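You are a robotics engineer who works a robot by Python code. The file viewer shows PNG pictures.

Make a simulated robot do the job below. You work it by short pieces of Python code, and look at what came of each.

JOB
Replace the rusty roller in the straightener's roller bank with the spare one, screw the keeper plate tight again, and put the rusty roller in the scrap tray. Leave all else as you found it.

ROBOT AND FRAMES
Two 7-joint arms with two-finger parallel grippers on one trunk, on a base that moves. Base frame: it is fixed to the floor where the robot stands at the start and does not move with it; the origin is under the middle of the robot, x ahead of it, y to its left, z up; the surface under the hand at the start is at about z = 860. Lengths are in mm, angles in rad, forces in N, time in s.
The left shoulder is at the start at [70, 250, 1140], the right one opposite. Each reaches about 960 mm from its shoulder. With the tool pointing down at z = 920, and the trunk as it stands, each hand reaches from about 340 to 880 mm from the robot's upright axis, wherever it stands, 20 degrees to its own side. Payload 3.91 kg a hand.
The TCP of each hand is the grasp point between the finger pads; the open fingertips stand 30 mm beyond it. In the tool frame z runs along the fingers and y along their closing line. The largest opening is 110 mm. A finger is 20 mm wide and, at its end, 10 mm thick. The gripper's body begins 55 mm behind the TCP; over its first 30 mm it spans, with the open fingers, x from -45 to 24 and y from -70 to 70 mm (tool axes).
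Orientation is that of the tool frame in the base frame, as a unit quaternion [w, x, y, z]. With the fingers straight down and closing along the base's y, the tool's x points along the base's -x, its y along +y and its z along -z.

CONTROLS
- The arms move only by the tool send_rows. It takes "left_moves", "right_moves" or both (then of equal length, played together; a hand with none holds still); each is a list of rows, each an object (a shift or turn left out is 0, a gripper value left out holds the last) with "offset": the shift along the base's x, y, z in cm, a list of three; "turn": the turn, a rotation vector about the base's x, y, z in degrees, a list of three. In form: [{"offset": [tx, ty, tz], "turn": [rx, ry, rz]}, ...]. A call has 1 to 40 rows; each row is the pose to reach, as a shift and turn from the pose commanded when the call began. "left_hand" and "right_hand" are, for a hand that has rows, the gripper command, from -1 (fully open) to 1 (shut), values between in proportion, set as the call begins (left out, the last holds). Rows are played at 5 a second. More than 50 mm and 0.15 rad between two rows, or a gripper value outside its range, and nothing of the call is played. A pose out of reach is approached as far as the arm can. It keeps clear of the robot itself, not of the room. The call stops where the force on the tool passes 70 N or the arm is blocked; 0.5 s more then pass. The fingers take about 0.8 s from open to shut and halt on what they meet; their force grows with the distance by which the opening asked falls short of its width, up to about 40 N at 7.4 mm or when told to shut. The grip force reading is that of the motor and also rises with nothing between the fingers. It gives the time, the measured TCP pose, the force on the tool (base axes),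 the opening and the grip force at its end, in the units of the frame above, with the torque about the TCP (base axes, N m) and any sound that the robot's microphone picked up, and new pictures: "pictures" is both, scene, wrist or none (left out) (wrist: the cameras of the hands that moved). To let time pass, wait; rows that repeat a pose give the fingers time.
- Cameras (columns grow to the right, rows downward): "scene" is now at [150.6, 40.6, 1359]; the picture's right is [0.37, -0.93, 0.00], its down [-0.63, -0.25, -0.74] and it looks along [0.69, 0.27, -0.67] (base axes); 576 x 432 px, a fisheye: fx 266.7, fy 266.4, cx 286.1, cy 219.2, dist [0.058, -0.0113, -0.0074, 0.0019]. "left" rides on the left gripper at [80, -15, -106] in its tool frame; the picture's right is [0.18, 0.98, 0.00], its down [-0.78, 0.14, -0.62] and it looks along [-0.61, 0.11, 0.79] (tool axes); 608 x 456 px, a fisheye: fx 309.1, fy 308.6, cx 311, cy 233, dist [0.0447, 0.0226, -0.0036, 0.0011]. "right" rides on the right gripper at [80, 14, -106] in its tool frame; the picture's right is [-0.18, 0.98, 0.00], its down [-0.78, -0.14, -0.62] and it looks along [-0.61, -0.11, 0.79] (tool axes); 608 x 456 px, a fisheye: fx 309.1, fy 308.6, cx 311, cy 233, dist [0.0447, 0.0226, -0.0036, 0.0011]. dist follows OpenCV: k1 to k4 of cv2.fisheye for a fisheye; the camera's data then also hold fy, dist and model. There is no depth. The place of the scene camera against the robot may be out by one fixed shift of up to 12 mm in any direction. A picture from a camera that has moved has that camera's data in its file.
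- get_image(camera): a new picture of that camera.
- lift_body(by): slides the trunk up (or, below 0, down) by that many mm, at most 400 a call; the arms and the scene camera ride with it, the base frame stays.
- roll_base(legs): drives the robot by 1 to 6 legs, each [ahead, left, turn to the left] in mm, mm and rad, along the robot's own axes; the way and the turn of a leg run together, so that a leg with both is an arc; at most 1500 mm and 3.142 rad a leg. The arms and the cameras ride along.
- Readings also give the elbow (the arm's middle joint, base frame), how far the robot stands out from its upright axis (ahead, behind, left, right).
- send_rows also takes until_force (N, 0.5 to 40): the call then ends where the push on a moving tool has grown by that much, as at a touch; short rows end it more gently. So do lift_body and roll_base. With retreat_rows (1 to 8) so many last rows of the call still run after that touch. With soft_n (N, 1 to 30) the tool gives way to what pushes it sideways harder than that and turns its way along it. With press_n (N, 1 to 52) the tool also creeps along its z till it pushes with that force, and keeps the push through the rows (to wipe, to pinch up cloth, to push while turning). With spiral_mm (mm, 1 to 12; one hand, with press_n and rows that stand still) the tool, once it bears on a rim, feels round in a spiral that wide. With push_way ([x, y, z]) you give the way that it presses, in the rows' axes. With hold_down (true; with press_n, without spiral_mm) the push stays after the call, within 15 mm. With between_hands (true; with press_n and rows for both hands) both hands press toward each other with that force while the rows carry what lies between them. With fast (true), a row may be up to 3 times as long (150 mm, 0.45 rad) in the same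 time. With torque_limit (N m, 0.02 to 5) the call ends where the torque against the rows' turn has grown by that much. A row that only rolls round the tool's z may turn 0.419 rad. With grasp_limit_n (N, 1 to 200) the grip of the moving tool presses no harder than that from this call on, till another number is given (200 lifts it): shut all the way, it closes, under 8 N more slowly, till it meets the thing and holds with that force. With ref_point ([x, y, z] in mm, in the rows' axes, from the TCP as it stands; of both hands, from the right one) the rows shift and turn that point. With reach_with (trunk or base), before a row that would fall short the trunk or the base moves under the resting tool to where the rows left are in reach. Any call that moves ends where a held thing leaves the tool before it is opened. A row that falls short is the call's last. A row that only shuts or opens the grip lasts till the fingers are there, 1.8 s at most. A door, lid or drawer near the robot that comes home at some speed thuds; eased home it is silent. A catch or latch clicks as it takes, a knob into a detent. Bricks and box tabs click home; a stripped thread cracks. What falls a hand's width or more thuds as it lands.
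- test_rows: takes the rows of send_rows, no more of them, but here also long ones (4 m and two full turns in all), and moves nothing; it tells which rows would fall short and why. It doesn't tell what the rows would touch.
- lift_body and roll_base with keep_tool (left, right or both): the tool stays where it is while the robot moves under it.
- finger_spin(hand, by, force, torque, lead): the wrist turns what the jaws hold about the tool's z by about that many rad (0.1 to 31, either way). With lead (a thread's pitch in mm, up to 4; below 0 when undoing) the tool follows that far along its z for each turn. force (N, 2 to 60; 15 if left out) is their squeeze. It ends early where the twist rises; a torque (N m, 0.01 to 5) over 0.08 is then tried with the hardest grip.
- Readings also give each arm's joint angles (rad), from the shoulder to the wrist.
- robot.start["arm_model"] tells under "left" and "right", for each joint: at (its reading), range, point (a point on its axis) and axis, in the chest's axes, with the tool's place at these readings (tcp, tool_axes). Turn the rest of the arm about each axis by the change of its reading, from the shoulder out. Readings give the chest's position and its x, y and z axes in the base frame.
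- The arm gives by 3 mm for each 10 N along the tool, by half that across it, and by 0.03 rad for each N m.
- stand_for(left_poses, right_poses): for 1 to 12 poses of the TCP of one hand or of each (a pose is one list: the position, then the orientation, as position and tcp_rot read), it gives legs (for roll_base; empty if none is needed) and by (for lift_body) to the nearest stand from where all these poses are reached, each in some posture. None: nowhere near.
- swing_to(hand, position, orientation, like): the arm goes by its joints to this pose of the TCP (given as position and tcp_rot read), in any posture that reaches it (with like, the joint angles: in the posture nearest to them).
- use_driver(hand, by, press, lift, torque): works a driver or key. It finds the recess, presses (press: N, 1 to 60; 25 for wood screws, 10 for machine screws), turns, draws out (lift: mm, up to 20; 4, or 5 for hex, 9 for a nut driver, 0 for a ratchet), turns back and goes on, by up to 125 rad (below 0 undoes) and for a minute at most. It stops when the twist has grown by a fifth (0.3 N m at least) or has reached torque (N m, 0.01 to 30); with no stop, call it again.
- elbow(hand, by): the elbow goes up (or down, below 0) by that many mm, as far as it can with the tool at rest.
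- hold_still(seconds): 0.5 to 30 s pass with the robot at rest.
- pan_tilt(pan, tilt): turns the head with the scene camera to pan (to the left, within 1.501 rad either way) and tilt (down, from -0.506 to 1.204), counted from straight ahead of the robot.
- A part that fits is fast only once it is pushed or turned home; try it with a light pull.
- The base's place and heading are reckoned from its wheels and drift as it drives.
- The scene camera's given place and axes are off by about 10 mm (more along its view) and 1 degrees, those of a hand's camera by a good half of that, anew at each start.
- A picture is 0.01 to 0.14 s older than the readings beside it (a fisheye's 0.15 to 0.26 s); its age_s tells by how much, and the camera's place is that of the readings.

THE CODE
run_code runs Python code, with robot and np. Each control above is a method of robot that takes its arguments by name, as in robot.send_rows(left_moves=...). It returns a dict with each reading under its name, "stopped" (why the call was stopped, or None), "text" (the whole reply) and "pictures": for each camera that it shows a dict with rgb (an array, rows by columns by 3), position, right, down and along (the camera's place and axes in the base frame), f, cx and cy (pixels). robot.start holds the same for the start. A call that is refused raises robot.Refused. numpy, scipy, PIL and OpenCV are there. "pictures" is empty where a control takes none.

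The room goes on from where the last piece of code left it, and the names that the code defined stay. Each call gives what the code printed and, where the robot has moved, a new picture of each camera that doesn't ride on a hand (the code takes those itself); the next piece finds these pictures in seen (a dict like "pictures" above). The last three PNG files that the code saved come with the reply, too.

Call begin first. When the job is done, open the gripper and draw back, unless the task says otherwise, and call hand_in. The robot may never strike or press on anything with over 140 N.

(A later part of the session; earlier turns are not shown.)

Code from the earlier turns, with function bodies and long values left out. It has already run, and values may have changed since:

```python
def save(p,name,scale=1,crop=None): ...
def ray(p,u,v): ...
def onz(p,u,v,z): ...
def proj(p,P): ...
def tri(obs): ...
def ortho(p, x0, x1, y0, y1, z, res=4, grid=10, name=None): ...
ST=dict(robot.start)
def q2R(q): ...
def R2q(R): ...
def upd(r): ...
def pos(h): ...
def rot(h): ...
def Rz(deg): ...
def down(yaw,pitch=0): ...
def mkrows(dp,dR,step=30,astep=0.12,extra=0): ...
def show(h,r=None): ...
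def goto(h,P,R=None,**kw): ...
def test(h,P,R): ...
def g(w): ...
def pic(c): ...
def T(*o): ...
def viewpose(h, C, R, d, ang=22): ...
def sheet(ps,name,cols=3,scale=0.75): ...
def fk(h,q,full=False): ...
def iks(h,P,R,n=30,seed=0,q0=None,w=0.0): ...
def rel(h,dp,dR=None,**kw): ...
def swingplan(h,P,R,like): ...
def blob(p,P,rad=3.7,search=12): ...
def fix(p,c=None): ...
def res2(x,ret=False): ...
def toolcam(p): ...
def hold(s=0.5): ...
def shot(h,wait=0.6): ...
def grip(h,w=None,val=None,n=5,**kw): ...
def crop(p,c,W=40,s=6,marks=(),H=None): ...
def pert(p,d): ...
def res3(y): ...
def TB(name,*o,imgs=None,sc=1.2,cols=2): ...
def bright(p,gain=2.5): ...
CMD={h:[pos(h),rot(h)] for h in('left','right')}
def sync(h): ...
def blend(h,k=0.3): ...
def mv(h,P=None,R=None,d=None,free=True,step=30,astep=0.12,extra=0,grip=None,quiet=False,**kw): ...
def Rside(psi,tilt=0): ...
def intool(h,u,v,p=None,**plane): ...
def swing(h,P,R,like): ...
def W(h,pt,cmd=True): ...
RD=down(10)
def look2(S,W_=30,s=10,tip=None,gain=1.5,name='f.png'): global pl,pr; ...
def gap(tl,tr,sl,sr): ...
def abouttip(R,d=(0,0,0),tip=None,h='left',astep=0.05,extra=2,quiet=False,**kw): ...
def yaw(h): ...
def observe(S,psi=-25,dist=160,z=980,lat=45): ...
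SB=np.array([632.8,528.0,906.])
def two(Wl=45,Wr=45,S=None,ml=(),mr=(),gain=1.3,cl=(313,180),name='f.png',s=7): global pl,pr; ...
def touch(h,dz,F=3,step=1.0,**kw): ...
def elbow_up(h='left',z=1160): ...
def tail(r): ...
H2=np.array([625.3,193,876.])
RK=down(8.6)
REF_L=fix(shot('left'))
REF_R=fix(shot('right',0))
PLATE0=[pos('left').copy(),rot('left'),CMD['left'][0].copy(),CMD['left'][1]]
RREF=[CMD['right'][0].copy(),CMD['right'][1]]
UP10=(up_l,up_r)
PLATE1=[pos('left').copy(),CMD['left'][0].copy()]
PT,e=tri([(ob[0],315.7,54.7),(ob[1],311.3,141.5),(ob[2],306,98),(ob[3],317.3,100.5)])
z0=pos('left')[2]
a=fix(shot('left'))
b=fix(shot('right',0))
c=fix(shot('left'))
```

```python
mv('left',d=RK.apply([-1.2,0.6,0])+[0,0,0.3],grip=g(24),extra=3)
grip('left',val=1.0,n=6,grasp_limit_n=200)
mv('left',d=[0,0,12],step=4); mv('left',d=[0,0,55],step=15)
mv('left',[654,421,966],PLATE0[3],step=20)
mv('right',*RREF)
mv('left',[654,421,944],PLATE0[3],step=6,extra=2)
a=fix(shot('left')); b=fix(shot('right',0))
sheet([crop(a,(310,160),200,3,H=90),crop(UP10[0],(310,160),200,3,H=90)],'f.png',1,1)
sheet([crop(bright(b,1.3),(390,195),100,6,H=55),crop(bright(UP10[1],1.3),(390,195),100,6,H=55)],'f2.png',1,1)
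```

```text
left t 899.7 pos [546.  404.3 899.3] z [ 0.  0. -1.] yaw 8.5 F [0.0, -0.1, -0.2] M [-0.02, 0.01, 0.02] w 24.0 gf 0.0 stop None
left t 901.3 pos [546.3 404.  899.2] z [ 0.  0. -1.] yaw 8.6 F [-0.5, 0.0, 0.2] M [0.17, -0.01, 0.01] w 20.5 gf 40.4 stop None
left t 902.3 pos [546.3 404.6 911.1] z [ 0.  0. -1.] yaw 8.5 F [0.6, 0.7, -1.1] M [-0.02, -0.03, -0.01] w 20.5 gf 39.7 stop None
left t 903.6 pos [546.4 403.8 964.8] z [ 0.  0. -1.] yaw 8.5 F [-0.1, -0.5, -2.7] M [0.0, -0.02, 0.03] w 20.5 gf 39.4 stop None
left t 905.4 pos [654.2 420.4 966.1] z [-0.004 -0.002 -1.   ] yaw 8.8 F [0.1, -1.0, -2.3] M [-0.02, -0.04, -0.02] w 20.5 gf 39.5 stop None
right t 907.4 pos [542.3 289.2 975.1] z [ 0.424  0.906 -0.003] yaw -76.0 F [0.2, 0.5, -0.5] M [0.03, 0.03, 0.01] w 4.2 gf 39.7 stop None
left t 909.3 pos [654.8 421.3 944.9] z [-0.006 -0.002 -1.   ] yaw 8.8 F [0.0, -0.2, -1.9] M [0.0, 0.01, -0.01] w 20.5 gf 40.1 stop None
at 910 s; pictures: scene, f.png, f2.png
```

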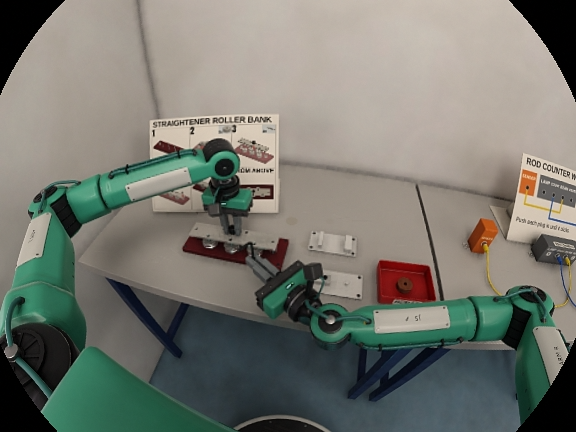

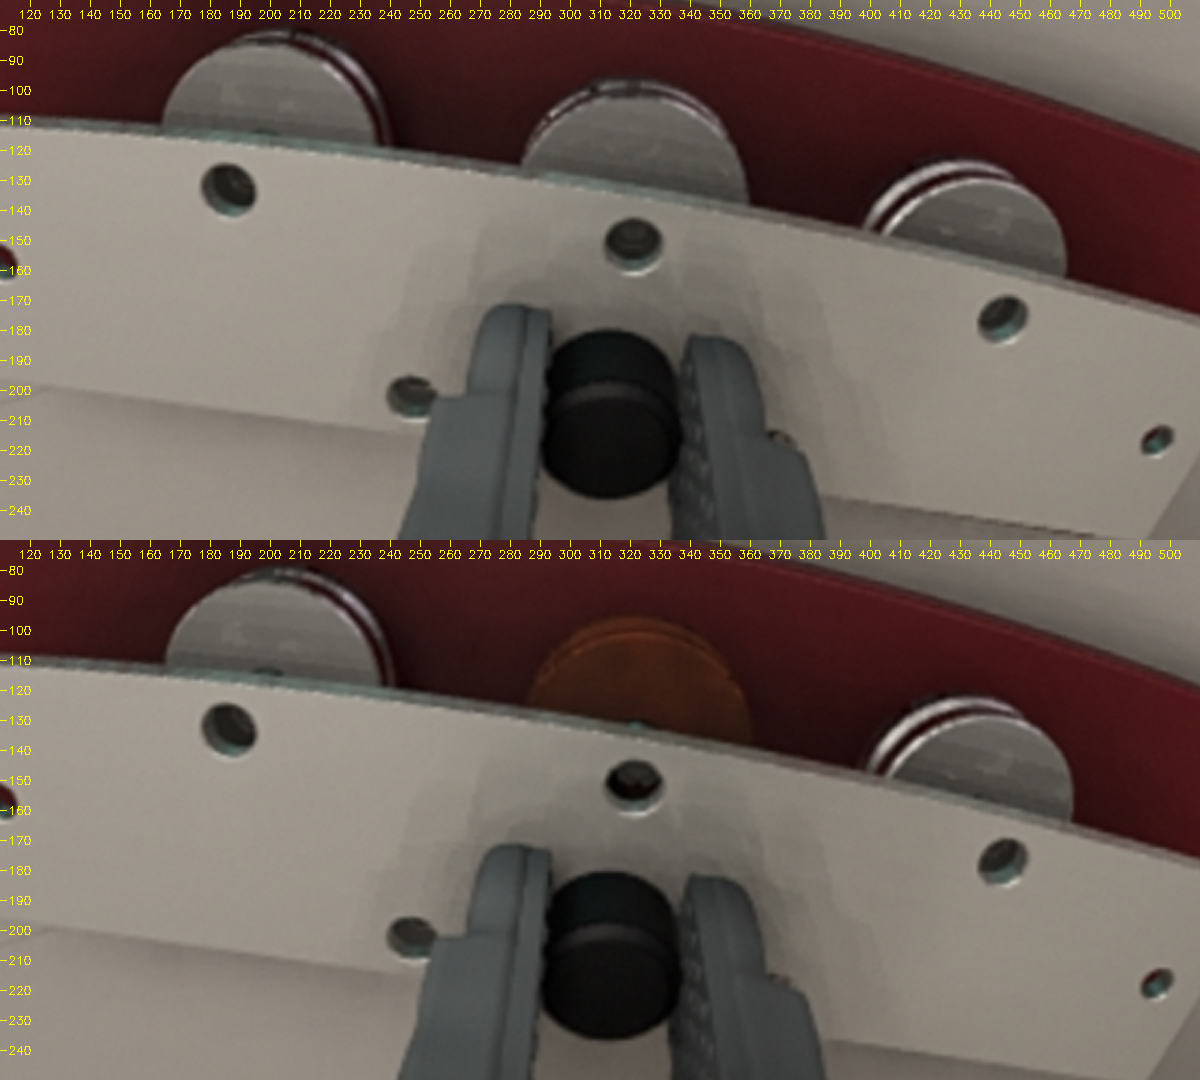

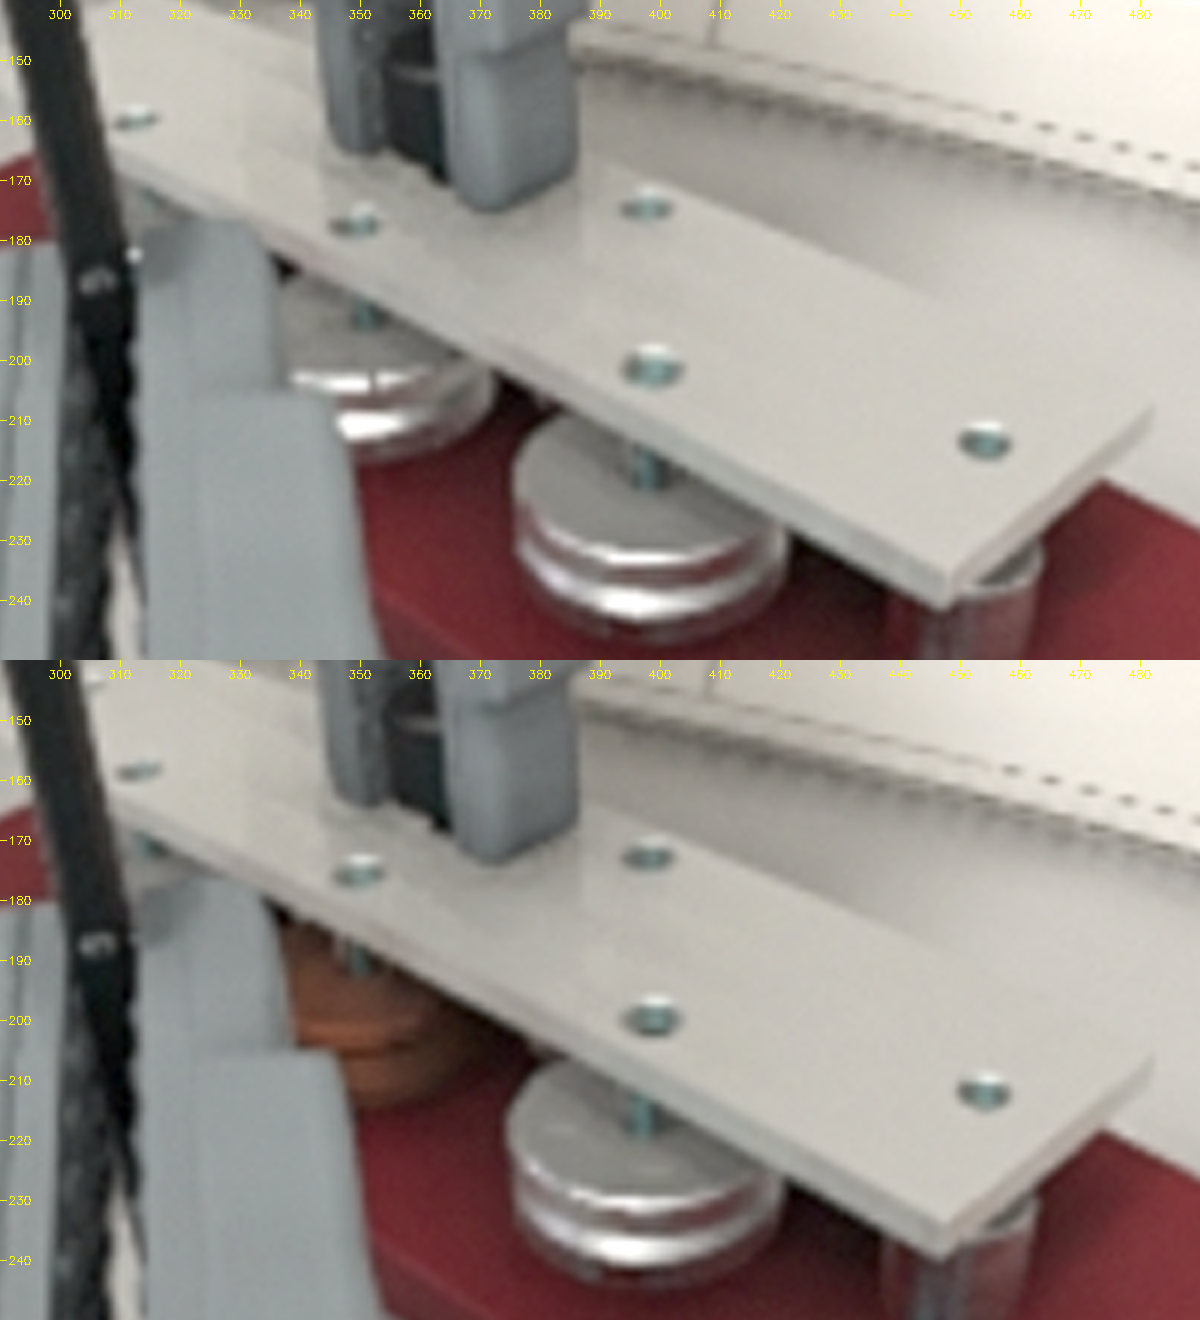

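```python
mv('left',d=RK.apply([0,-0.8,0]),extra=2)
z0=pos('left')[2]
r=touch('left',15,F=5)
print(z0-pos('left')[2])
a=fix(shot('left')); b=fix(shot('right',0))
sheet([crop(a,(310,160),200,3,H=90),crop(REF_L,(310,160),200,3,H=90)],'f.png',1,1)
sheet([crop(bright(b,1.3),(390,195),100,6,H=55),crop(bright(REF_R,1.3),(390,195),100,6,H=55)],'f2.png',1,1)
```

```text
left t 910.6 pos [654.5 420.  944.9] z [-0.006 -0.002 -1.   ] yaw 8.8 F [0.2, -0.1, -1.8] M [0.01, -0.01, 0.01] w 20.5 gf 39.5 stop None
left t 912.7 pos [653.3 420.6 939.2] z [-0.002  0.004 -1.   ] yaw 8.7 F [2.6, 2.6, -1.4] M [0.08, -0.01, 0.03] w 20.5 gf 40.3 stop stopped in row 8 (left hand): the force on the tool changed by as much as was asked; the commanded pose now lies on the row's line, as far along as the tool got
5.699999999999932
at 913 s; pictures: scene, f.png, f2.png
```

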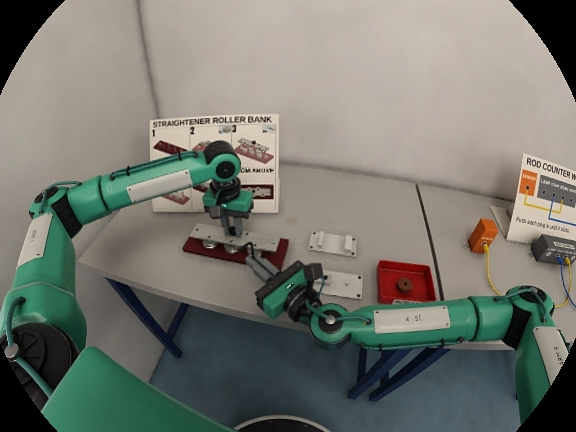

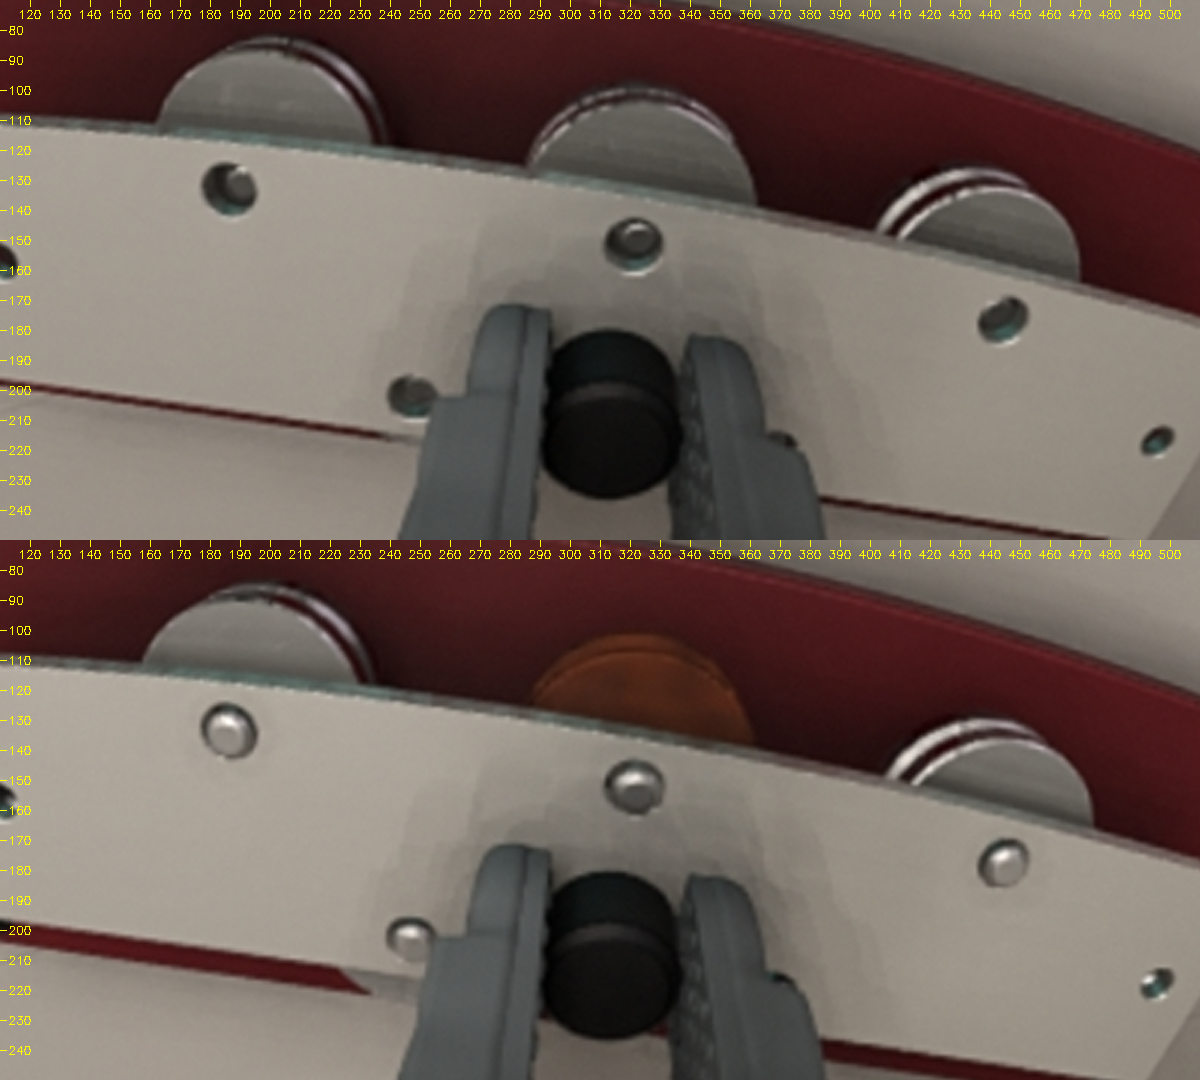

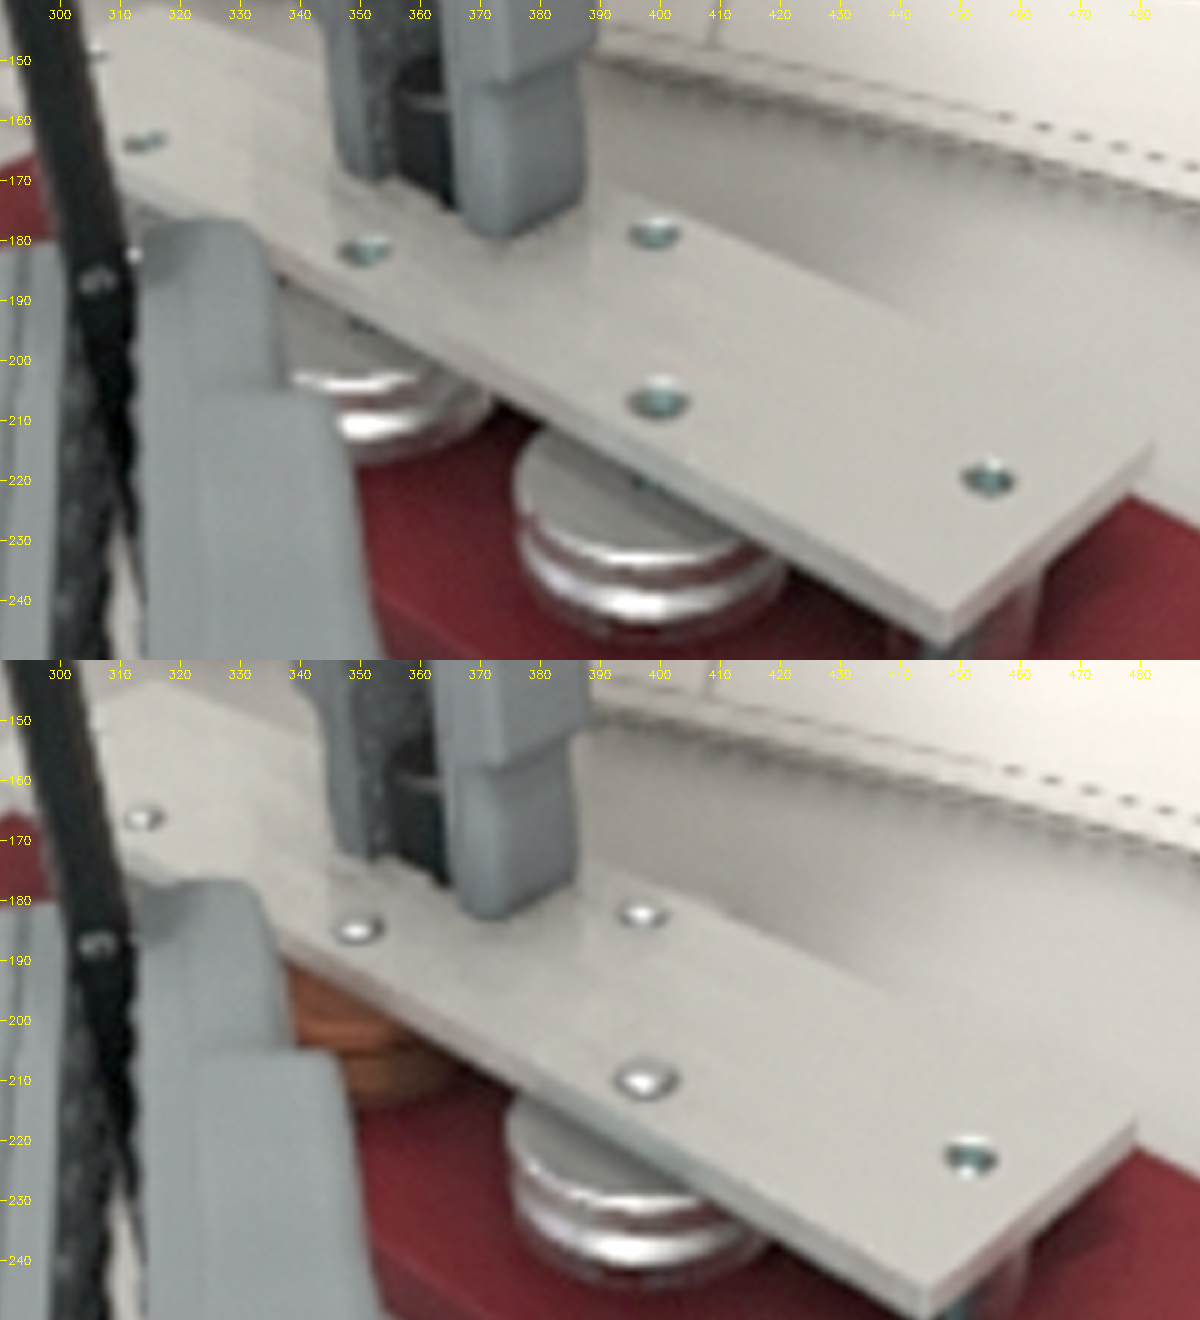

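```python
for k in range(10):
    F=np.array(ST['left_ft_force'])
    lat=np.clip(F[:2]*0.12,-0.5,0.5)
    mv('left',d=[lat[0],lat[1],-1.0],extra=3,free=False)
    if ST['left_ft_force'][2]>7: break
a=fix(shot('left')); b=fix(shot('right',0))
sheet([crop(a,(310,160),200,3,H=90),crop(REF_L,(310,160),200,3,H=90)],'f.png',1,1)
```

```text
left t 914.2 pos [654.7 420.4 939.5] z [-0.002 -0.002 -1.   ] yaw 8.6 F [0.4, 2.8, 2.5] M [0.14, 0.06, -0.09] w 20.5 gf 40.1 stop None
left t 915.1 pos [654.4 422.  938.6] z [-0.002 -0.    -1.   ] yaw 8.7 F [2.2, 2.2, 3.5] M [0.17, 0.02, -0.15] w 20.5 gf 40.5 stop None
left t 916.0 pos [654.2 421.8 936.8] z [-0.002 -0.004 -1.   ] yaw 8.7 F [0.7, 1.1, -1.9] M [0.05, 0.0, -0.06] w 20.5 gf 40.1 stop None
left t 916.9 pos [654.2 421.8 937.1] z [-0.002 -0.002 -1.   ] yaw 8.7 F [-0.6, 1.1, -3.0] M [0.1, 0.02, -0.05] w 20.5 gf 40.2 stop None
left t 917.8 pos [654.1 421.8 936.6] z [ 0.    -0.002 -1.   ] yaw 8.6 F [-0.3, 2.9, -1.0] M [0.13, -0.02, -0.14] w 20.5 gf 40.0 stop None
left t 918.7 pos [653.9 420.9 935.5] z [ 0.    -0.004 -1.   ] yaw 8.6 F [0.9, 0.8, -1.4] M [0.05, -0.05, -0.08] w 20.5 gf 40.0 stop None
left t 919.6 pos [653.7 420.9 935.2] z [ 0.    -0.002 -1.   ] yaw 8.6 F [1.7, 1.6, -1.0] M [0.11, -0.05, -0.12] w 20.5 gf 40.4 stop None
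left t 920.5 pos [653.9 420.9 935.2] z [-0.002 -0.002 -1.   ] yaw 8.7 F [-1.6, 2.1, 3.0] M [0.05, 0.0, -0.07] w 20.5 gf 40.0 stop None
left t 921.4 pos [653.9 420.9 935.2] z [ 0.    -0.002 -1.   ] yaw 8.7 F [-1.2, 0.0, 4.5] M [0.09, 0.0, -0.07] w 20.5 gf 40.5 stop None
left t 922.3 pos [653.8 420.9 935.2] z [ 0.    -0.002 -1.   ] yaw 8.7 F [-1.5, -0.2, 6.4] M [0.11, -0.02, -0.01] w 20.5 gf 40.0 stop None
at 923 s; pictures: scene, f.png
```

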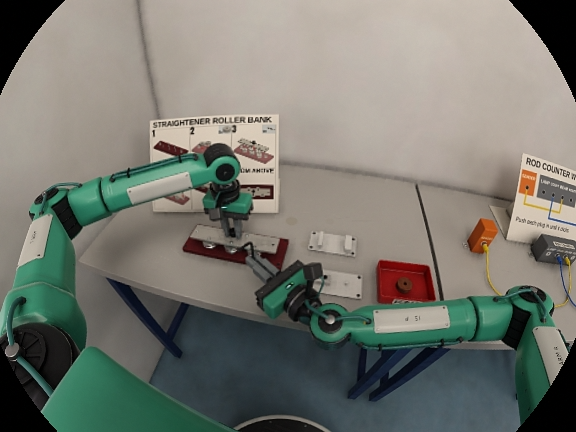

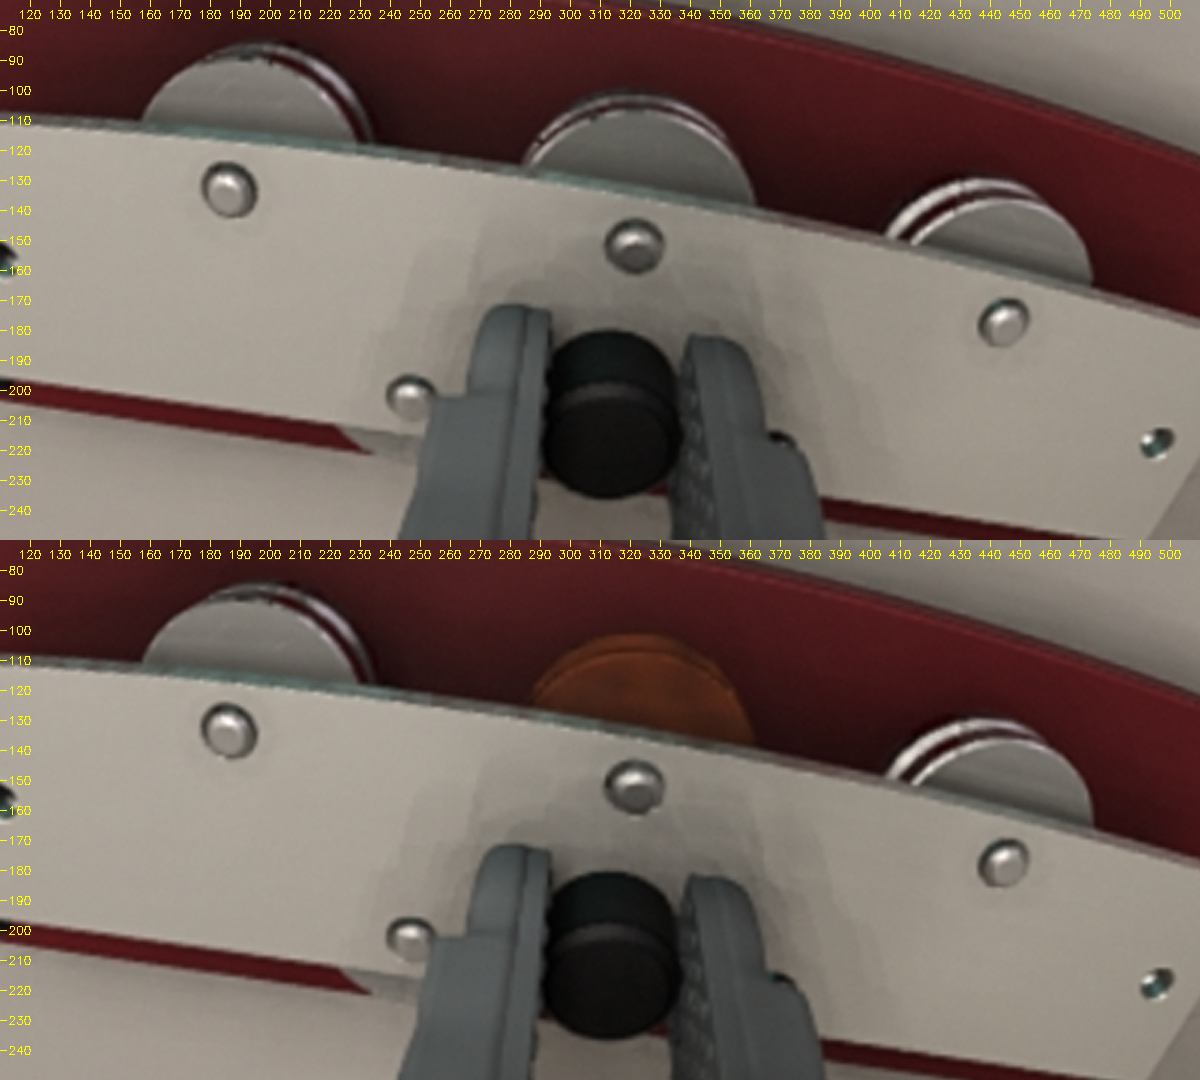

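```python
mv('left',d=[0,0,1.2],extra=2,free=False)
grip('left',36,n=5); sync('left')
mv('left',d=[0,0,30],step=8); mv('left',d=[0,0,35],grip=g(20))
observe(H2,z=985,dist=150); observe(H2,z=960,dist=150)
mv('left',[623.5,195,990],RD); elbow_up(z=1150)
mv('left',[623.5,195,925],RD,step=15)
mv('left',[623.5,195,913],RD,step=3,until_force=3)
r=touch('left',8)
two(S=H2,ml=[[0,0,23],[0,0,29]],mr=[],cl=(313,195),Wl=30,s=10)
```

```text
left t 923.6 pos [653.9 420.9 935.2] z [ 0.    -0.002 -1.   ] yaw 8.7 F [-1.4, -0.2, 4.7] M [0.12, 0.01, -0.07] w 20.5 gf 39.8 stop None
left t 925.4 pos [653.8 420.9 935. ] z [-0.002 -0.004 -1.   ] yaw 8.8 F [0.4, -0.3, 0.0] M [0.0, 0.0, 0.0] w 35.7 gf 0.1 stop None
left t 926.6 pos [653.8 421.2 960.8] z [-0.002 -0.004 -1.   ] yaw 8.8 F [0.3, -1.0, -0.1] M [0.0, 0.0, 0.0] w 35.7 gf 0.0 stop None
left t 927.4 pos [652.4 420.9 995.5] z [-0.002 -0.004 -1.   ] yaw 8.8 F [-1.1, 0.5, 0.4] M [-0.01, 0.01, 0.02] w 19.6 gf 0.0 stop None
right t 929.5 pos [521.1  77.9 985.8] z [ 0.425  0.905 -0.003] yaw -84.1 F [0.9, -0.1, 0.4] M [-0.01, -0.02, -0.02] w 4.2 gf 40.4 stop None
right t 930.2 pos [521.5  76.9 961.1] z [ 0.424  0.905 -0.002] yaw -57.6 F [0.1, 0.8, -0.1] M [0.0, -0.04, -0.03] w 4.2 gf 39.9 stop None
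left t 933.0 pos [624.8 196.7 989.4] z [ 0.  0. -1.] yaw 9.9 F [0.8, 0.0, 0.8] M [0.03, -0.01, 0.03] w 19.6 gf 0.0 stop None
elbow [507.0, 549.3, 1156.3] [1.478, 0.634, -1.464, 1.939, 1.515, -1.646, 1.478]
left t 935.5 pos [623.1 194.1 921.9] z [ 0.002  0.    -1.   ] yaw 9.9 F [0.9, 0.0, 0.3] M [0.01, 0.0, 0.0] w 19.6 gf 0.0 stop None
left t 936.6 pos [624.1 195.5 912.2] z [-0.     0.002 -1.   ] yaw 10.3 F [0.7, -1.0, -0.3] M [0.01, 0.0, -0.02] w 19.6 gf 0.0 stop None
left t 938.5 pos [624.2 195.5 908.8] z [ 0.002  0.    -1.   ] yaw 10.2 F [-0.5, 0.5, 0.4] M [0.0, -0.01, 0.01] w 19.6 gf 0.0 stop stopped in row 7 (left hand): the force on the tool changed by as much as was asked; the commanded pose now lies on the row's line, as far along as the tool got
at 939 s; pictures: scene, f.png
```

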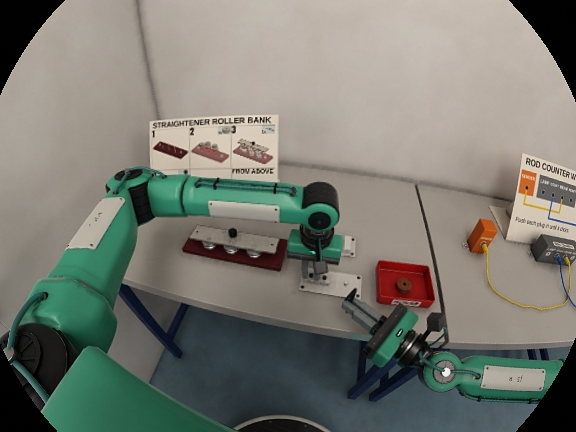

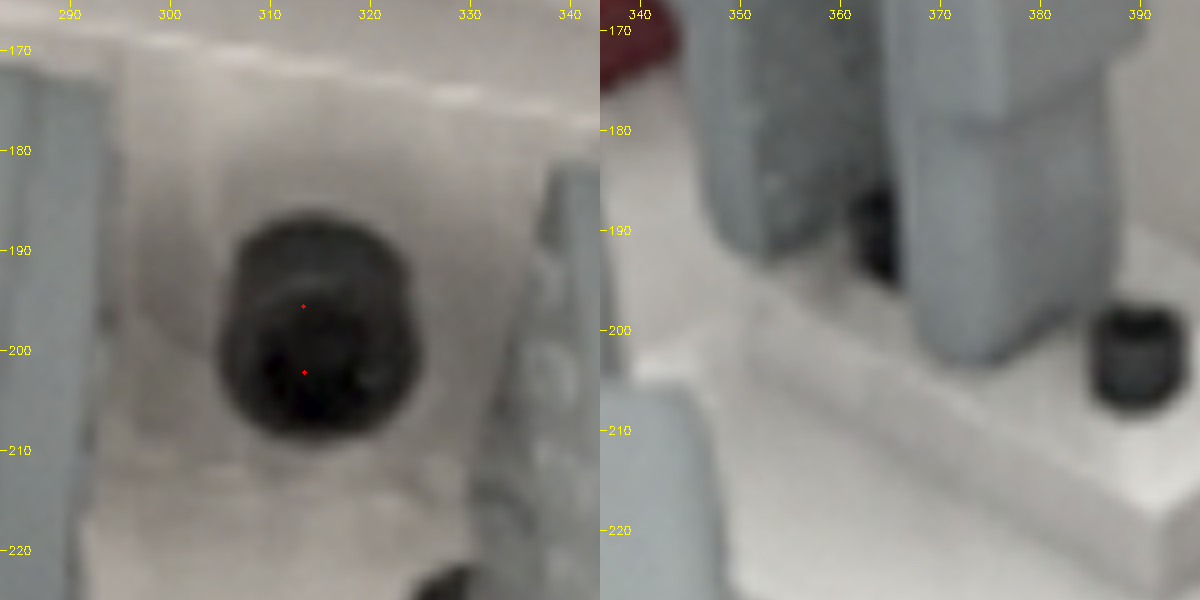

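```python
e=intool('left',315,197.7,z=26.5); print(e)
mv('left',d=RD.apply([e[0],e[1],0])+[0,0,0.3],extra=3,grip=g(13))
grip('left',val=1.0,n=6,grasp_limit_n=25)
mv('left',d=[0,0,16],step=2,until_force=6,free=False)
mv('left',d=[0,0,10],step=5)
two(S=pos('left')-[0,0,32],ml=[[0,0,23.5],[0,0,41.5]],mr=[],cl=(313,190),Wl=30,s=10,name='f0.png')
STIP=np.array([0,-0.1,41.5])
mv('left',d=[0,0,60])
mv('left',[SB[0],SB[1],1000],RD); elbow_up(z=1150)
mv('right',d=[0,0,35]); observe(SB,z=995,dist=160)
HB=np.array([633.0,527.5,900.3])
mv('left',HB+[0,0,10]-RD.apply(STIP),RD,step=12)
two(S=HB,ml=[STIP,STIP+[0,0,10]],mr=[HB,W('left',STIP)],cl=(313,180),Wl=30,s=10)
```

```text
[ 0.4709424   0.72641373 26.5       ]
left t 940.2 pos [624.  195.2 907.1] z [-0.     0.002 -1.   ] yaw 10.3 F [0.0, 1.0, 0.1] M [0.01, 0.0, 0.0] w 12.6 gf 0.1 stop None
left t 941.8 pos [623.6 195.7 907.3] z [-0.     0.002 -1.   ] yaw 10.2 F [-0.6, 0.2, 0.5] M [0.0, -0.02, -0.05] w 8.2 gf 26.0 stop None
left t 943.8 pos [624.8 194.6 923.6] z [-0.     0.002 -1.   ] yaw 10.2 F [0.1, 0.2, 0.0] M [0.04, 0.0, -0.01] w 8.2 gf 26.0 stop None
left t 944.7 pos [623.3 197.3 932.9] z [-0.     0.002 -1.   ] yaw 10.2 F [-0.4, 1.2, -0.6] M [0.0, 0.04, -0.02] w 8.2 gf 26.1 stop None
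left t 946.0 pos [622.5 199.5 993.5] z [-0.     0.002 -1.   ] yaw 10.2 F [1.3, 0.3, 0.7] M [0.01, 0.02, -0.02] w 8.2 gf 26.5 stop None
left t 949.0 pos [ 633.3  528.4 1000.5] z [-0.002 -0.    -1.   ] yaw 10.1 F [0.3, -0.2, 0.0] M [0.02, 0.01, 0.02] w 8.2 gf 26.3 stop None
elbow [304.5, 707.0, 1167.7] [1.386, 1.276, -1.337, 1.836, 1.534, -1.639, 0.735]
right t 949.7 pos [521.8  77.5 995.4] z [ 0.424  0.905 -0.005] yaw -91.2 F [-0.5, 0.3, 0.0] M [-0.03, -0.04, -0.03] w 4.2 gf 39.7 stop None
right t 952.5 pos [524.5 403.1 995.9] z [ 0.427  0.904 -0.002] yaw -102.6 F [0.0, 0.8, 0.1] M [0.02, 0.01, 0.02] w 4.2 gf 39.9 stop None
left t 954.1 pos [634.2 528.  952.3] z [ 0.  0. -1.] yaw 10.1 F [0.0, -0.4, 0.3] M [-0.01, -0.03, -0.01] w 8.2 gf 26.5 stop None
at 955 s; pictures: scene, f0.png, f.png
```

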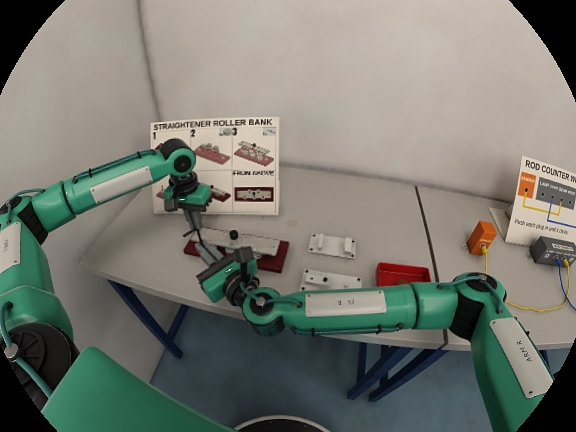

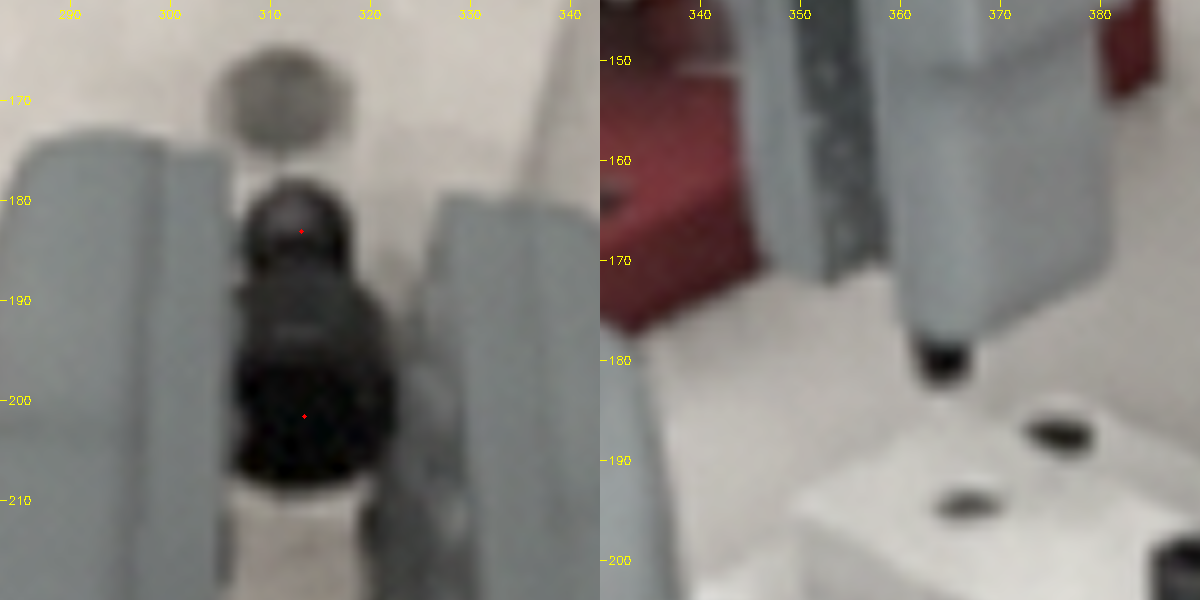

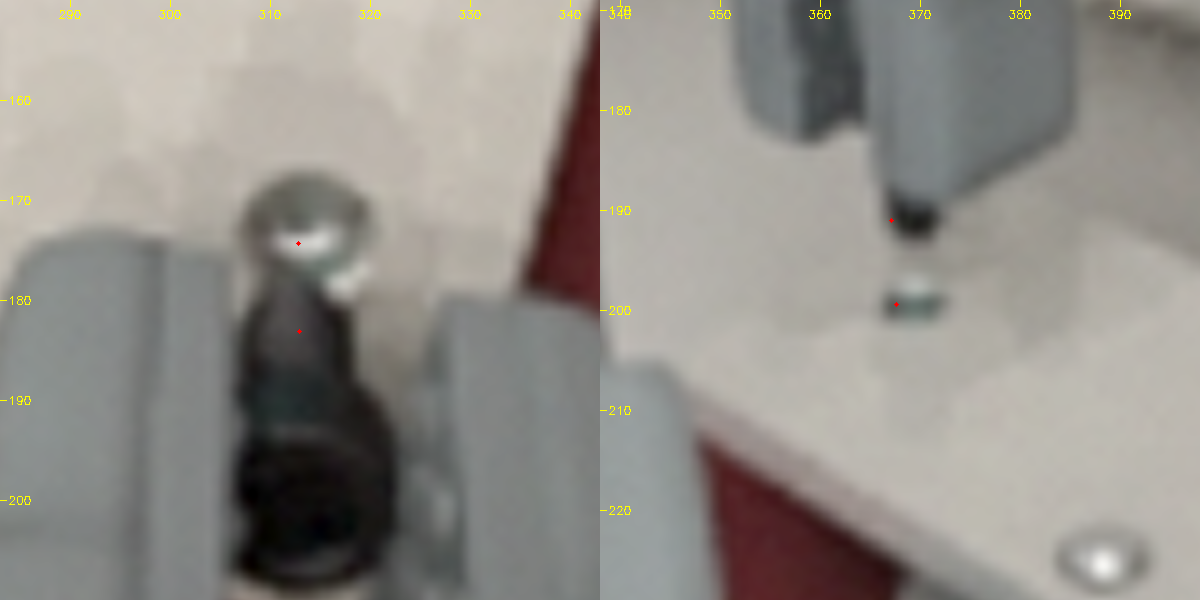

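```python
d=gap((312.8,182.5),(369.3,191.3),(313.5,173),(369.4,198.7))
mv('left',d=[d[0],d[1],d[2]+2],extra=2)
two(S=HB,ml=[STIP,STIP+[0,0,2]],mr=[],cl=(313,180),Wl=30,s=10,name='f0.png')
z0=CMD['left'][0][2]
r=touch('left',11,F=3)
print('went',z0-pos('left')[2])
two(S=HB,ml=[STIP],mr=[],cl=(313,180),Wl=30,s=10)
```

```text
tip [634.8 527.3 909.1] [array([-0.9,  1.4]), array([-0.7,  0.5])] target [633.9 527.2 900.2] [array([-1.1,  1.7]), array([-0.9,  0.5])] diff [-0.92 -0.04 -8.89]
left t 956.0 pos [632.5 526.6 945.7] z [ 0.  0. -1.] yaw 10.1 F [-0.9, -0.3, 0.0] M [0.0, 0.0, -0.01] w 8.2 gf 26.9 stop None
left t 958.2 pos [631.2 525.5 941.3] z [ 0.  0. -1.] yaw 10.1 F [0.5, 0.6, 0.6] M [0.01, 0.0, 0.0] w 8.2 gf 26.4 stop stopped in row 5 (left hand): the force on the tool changed by as much as was asked; the commanded pose now lies on the row's line, as far along as the tool got
went 3.9521016198544885
at 959 s; pictures: scene, f0.png, f.png
```

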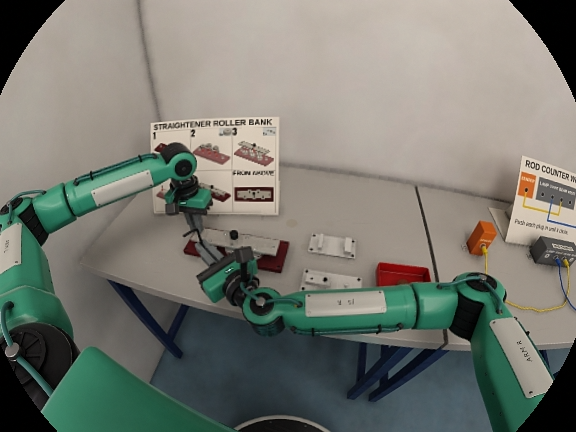

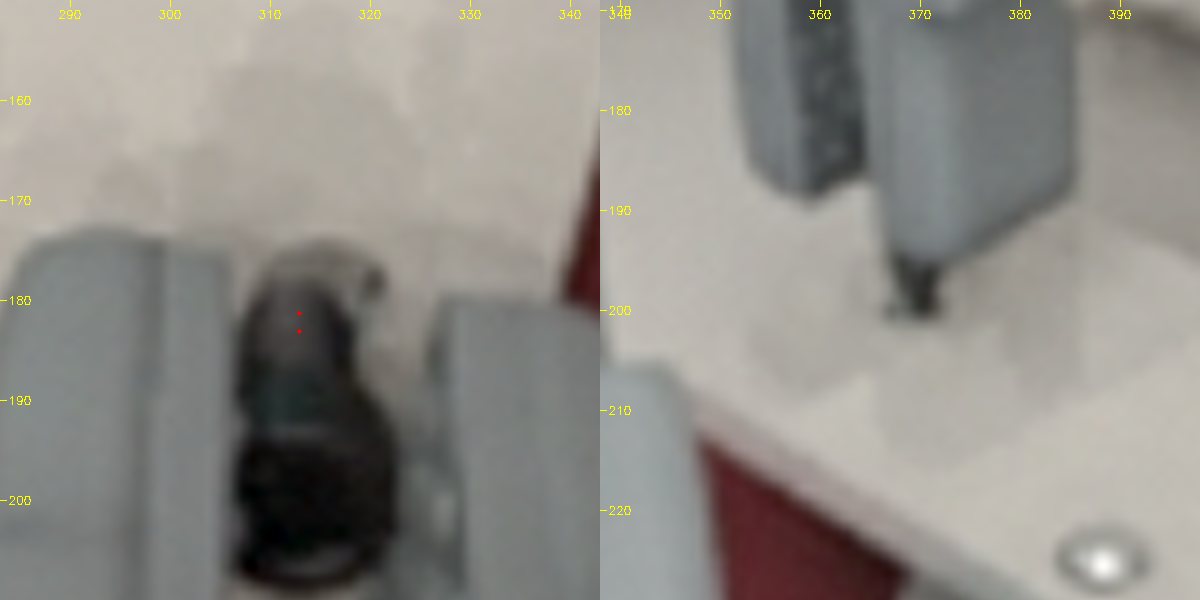

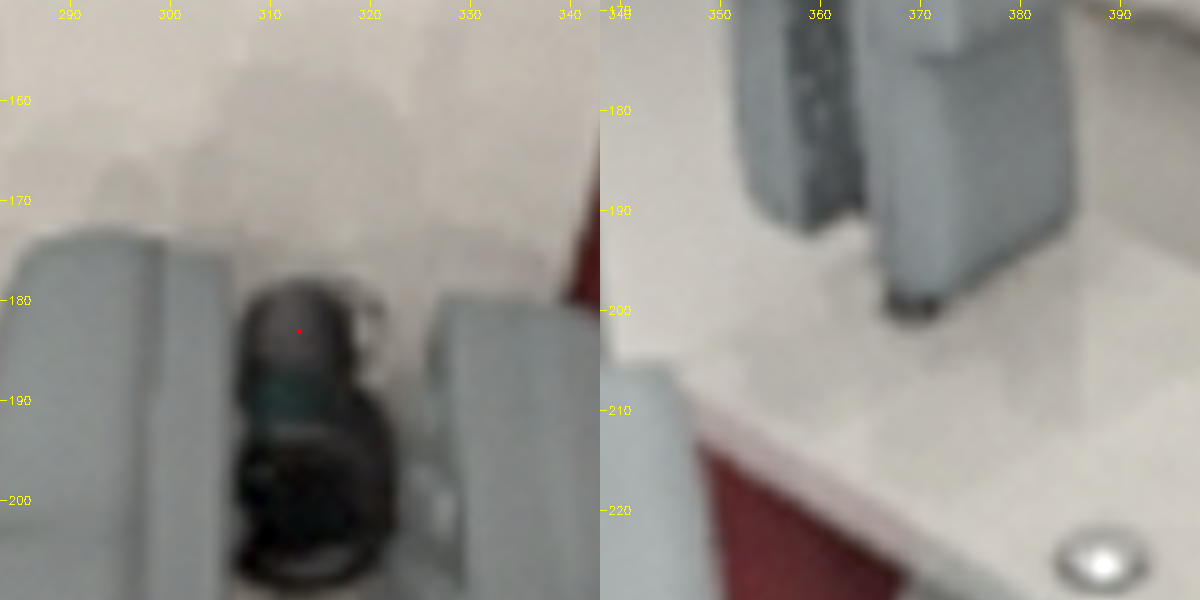

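```python
mv('left',d=RD.apply([0,1.2,0])+[0,0,0.5],extra=2)
z0=CMD['left'][0][2]
r=touch('left',10,F=3)
print('went',z0-pos('left')[2])
two(S=HB,ml=[STIP],mr=[],cl=(313,190),Wl=30,s=10)
```

```text
left t 959.4 pos [631.5 528.1 943.3] z [ 0.  0. -1.] yaw 10.2 F [-0.3, 0.1, -0.9] M [-0.01, 0.04, 0.0] w 8.2 gf 25.9 stop None
left t 962.0 pos [632.5 527.9 936.1] z [-0.     0.002 -1.   ] yaw 10.2 F [1.3, 0.3, -1.0] M [-0.03, -0.06, -0.01] w 8.2 gf 26.6 stop stopped in row 10 (left hand): the force on the tool changed by as much as was asked; the commanded pose now lies on the row's line, as far along as the tool got
went 6.149999999999977
at 963 s; pictures: scene, f.png
```

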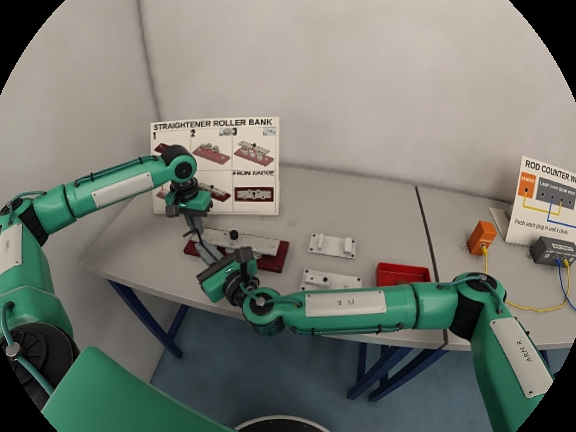

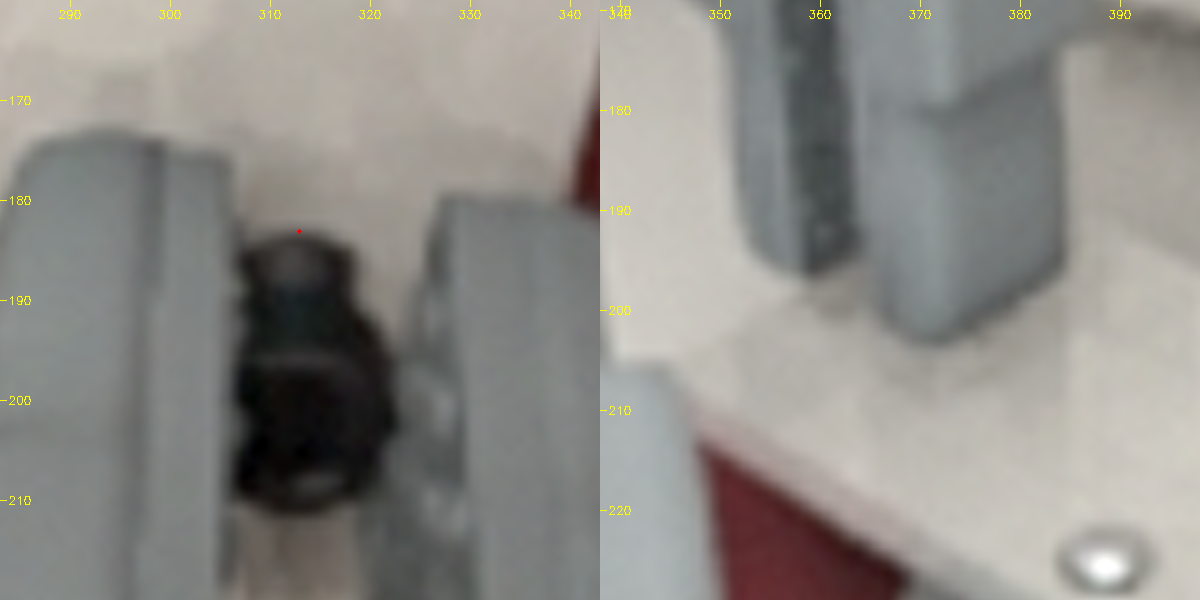

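```python
grip('left',18,n=4)
two(S=HB,ml=[[0,0,23.8],[0,0,29.8],[0,0,35.8]],mr=[],cl=(313,190),Wl=30,s=10)
```

```text
left t 963.8 pos [632.2 528.3 936.1] z [-0.004 -0.    -1.   ] yaw 10.1 F [0.7, 0.0, -0.7] M [-0.02, -0.03, 0.03] w 18.3 gf 0.1 stop None
at 964 s; pictures: scene, f.png
```

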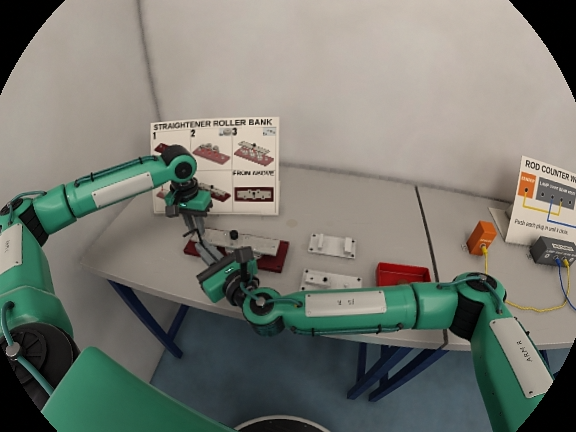

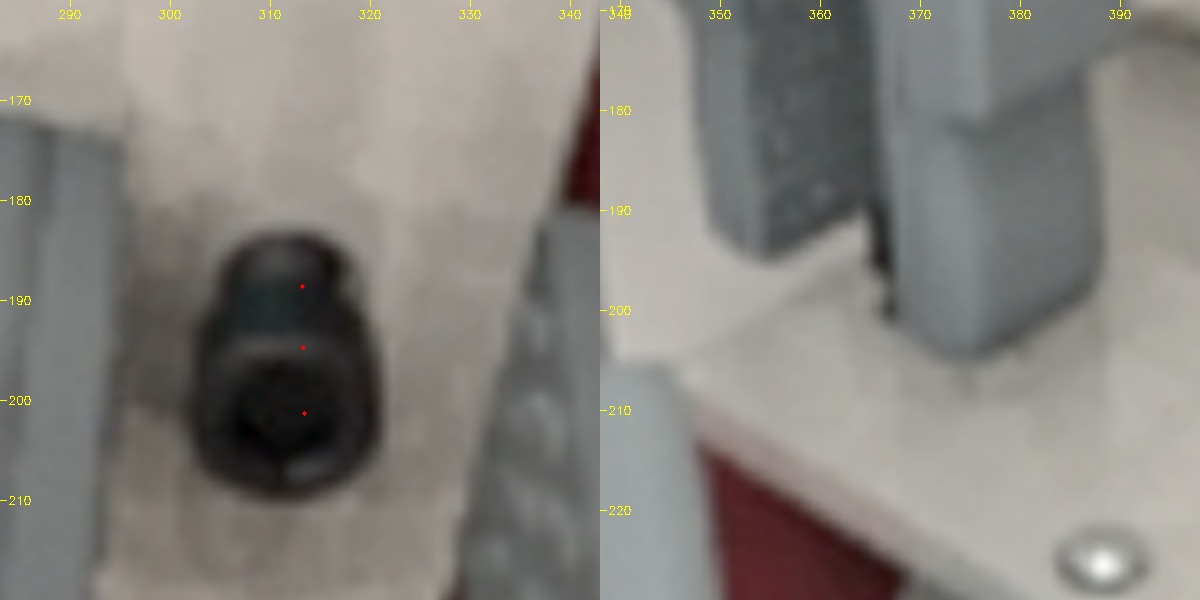

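```python
mv('left',d=RD.apply([0,-0.8,0]),extra=3,grip=g(13))
grip('left',val=1.0,n=6,grasp_limit_n=20)
for k in range(3):
    mv('left',d=[0,0,-0.6],extra=3,free=False)
    if ST['left_ft_force'][2]>2.5: break
r=upd(robot.finger_spin(hand='left',by=12.5,force=15,lead=1.0)); tail(r); sync('left'); show('left',r); print(ST['left_elbow'],ST['left_joint angles'])
two(S=HB,ml=[[0,0,23.8],[0,0,29.8],[0,0,33.8]],mr=[],cl=(313,190),Wl=30,s=10)
```

```text
left t 965.5 pos [632.3 527.6 936. ] z [-0.004 -0.002 -1.   ] yaw 10.1 F [-1.4, 0.2, 0.0] M [0.01, -0.03, 0.0] w 12.6 gf 0.0 stop None
left t 967.1 pos [632.3 527.7 935.8] z [ 0.002  0.002 -1.   ] yaw 10.1 F [1.2, 2.8, -0.2] M [0.09, -0.06, 0.01] w 8.5 gf 18.2 stop None
left t 968.0 pos [632.3 527.7 935.8] z [ 0.004  0.002 -1.   ] yaw 10.1 F [1.2, 1.9, 1.0] M [0.07, -0.06, 0.05] w 8.5 gf 18.2 stop None
left t 968.9 pos [632.3 527.7 935.8] z [ 0.004  0.002 -1.   ] yaw 10.1 F [1.6, 1.8, 1.6] M [0.06, -0.1, -0.02] w 8.5 gf 18.2 stop None
left t 969.8 pos [632.2 527.7 935.7] z [ 0.004  0.002 -1.   ] yaw 10.1 F [1.4, 3.4, 3.2] M [0.06, 0.01, -0.04] w 8.5 gf 17.6 stop None
>> fingers rolled: 12.497 | strokes: 5
left t 1016.0 pos [633.2 528.5 933.1] z [-0.002 -0.002 -1.   ] yaw -166.3 F [0.7, 0.1, 0.2] M [0.03, -0.03, 0.0] w 35.7 gf 0.0 stop None
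[299.3, 696.1, 1090.0] [0.84, 1.192, -0.824, 1.826, 1.34, -1.681, -2.374]
at 1017 s; pictures: scene, f.png
```

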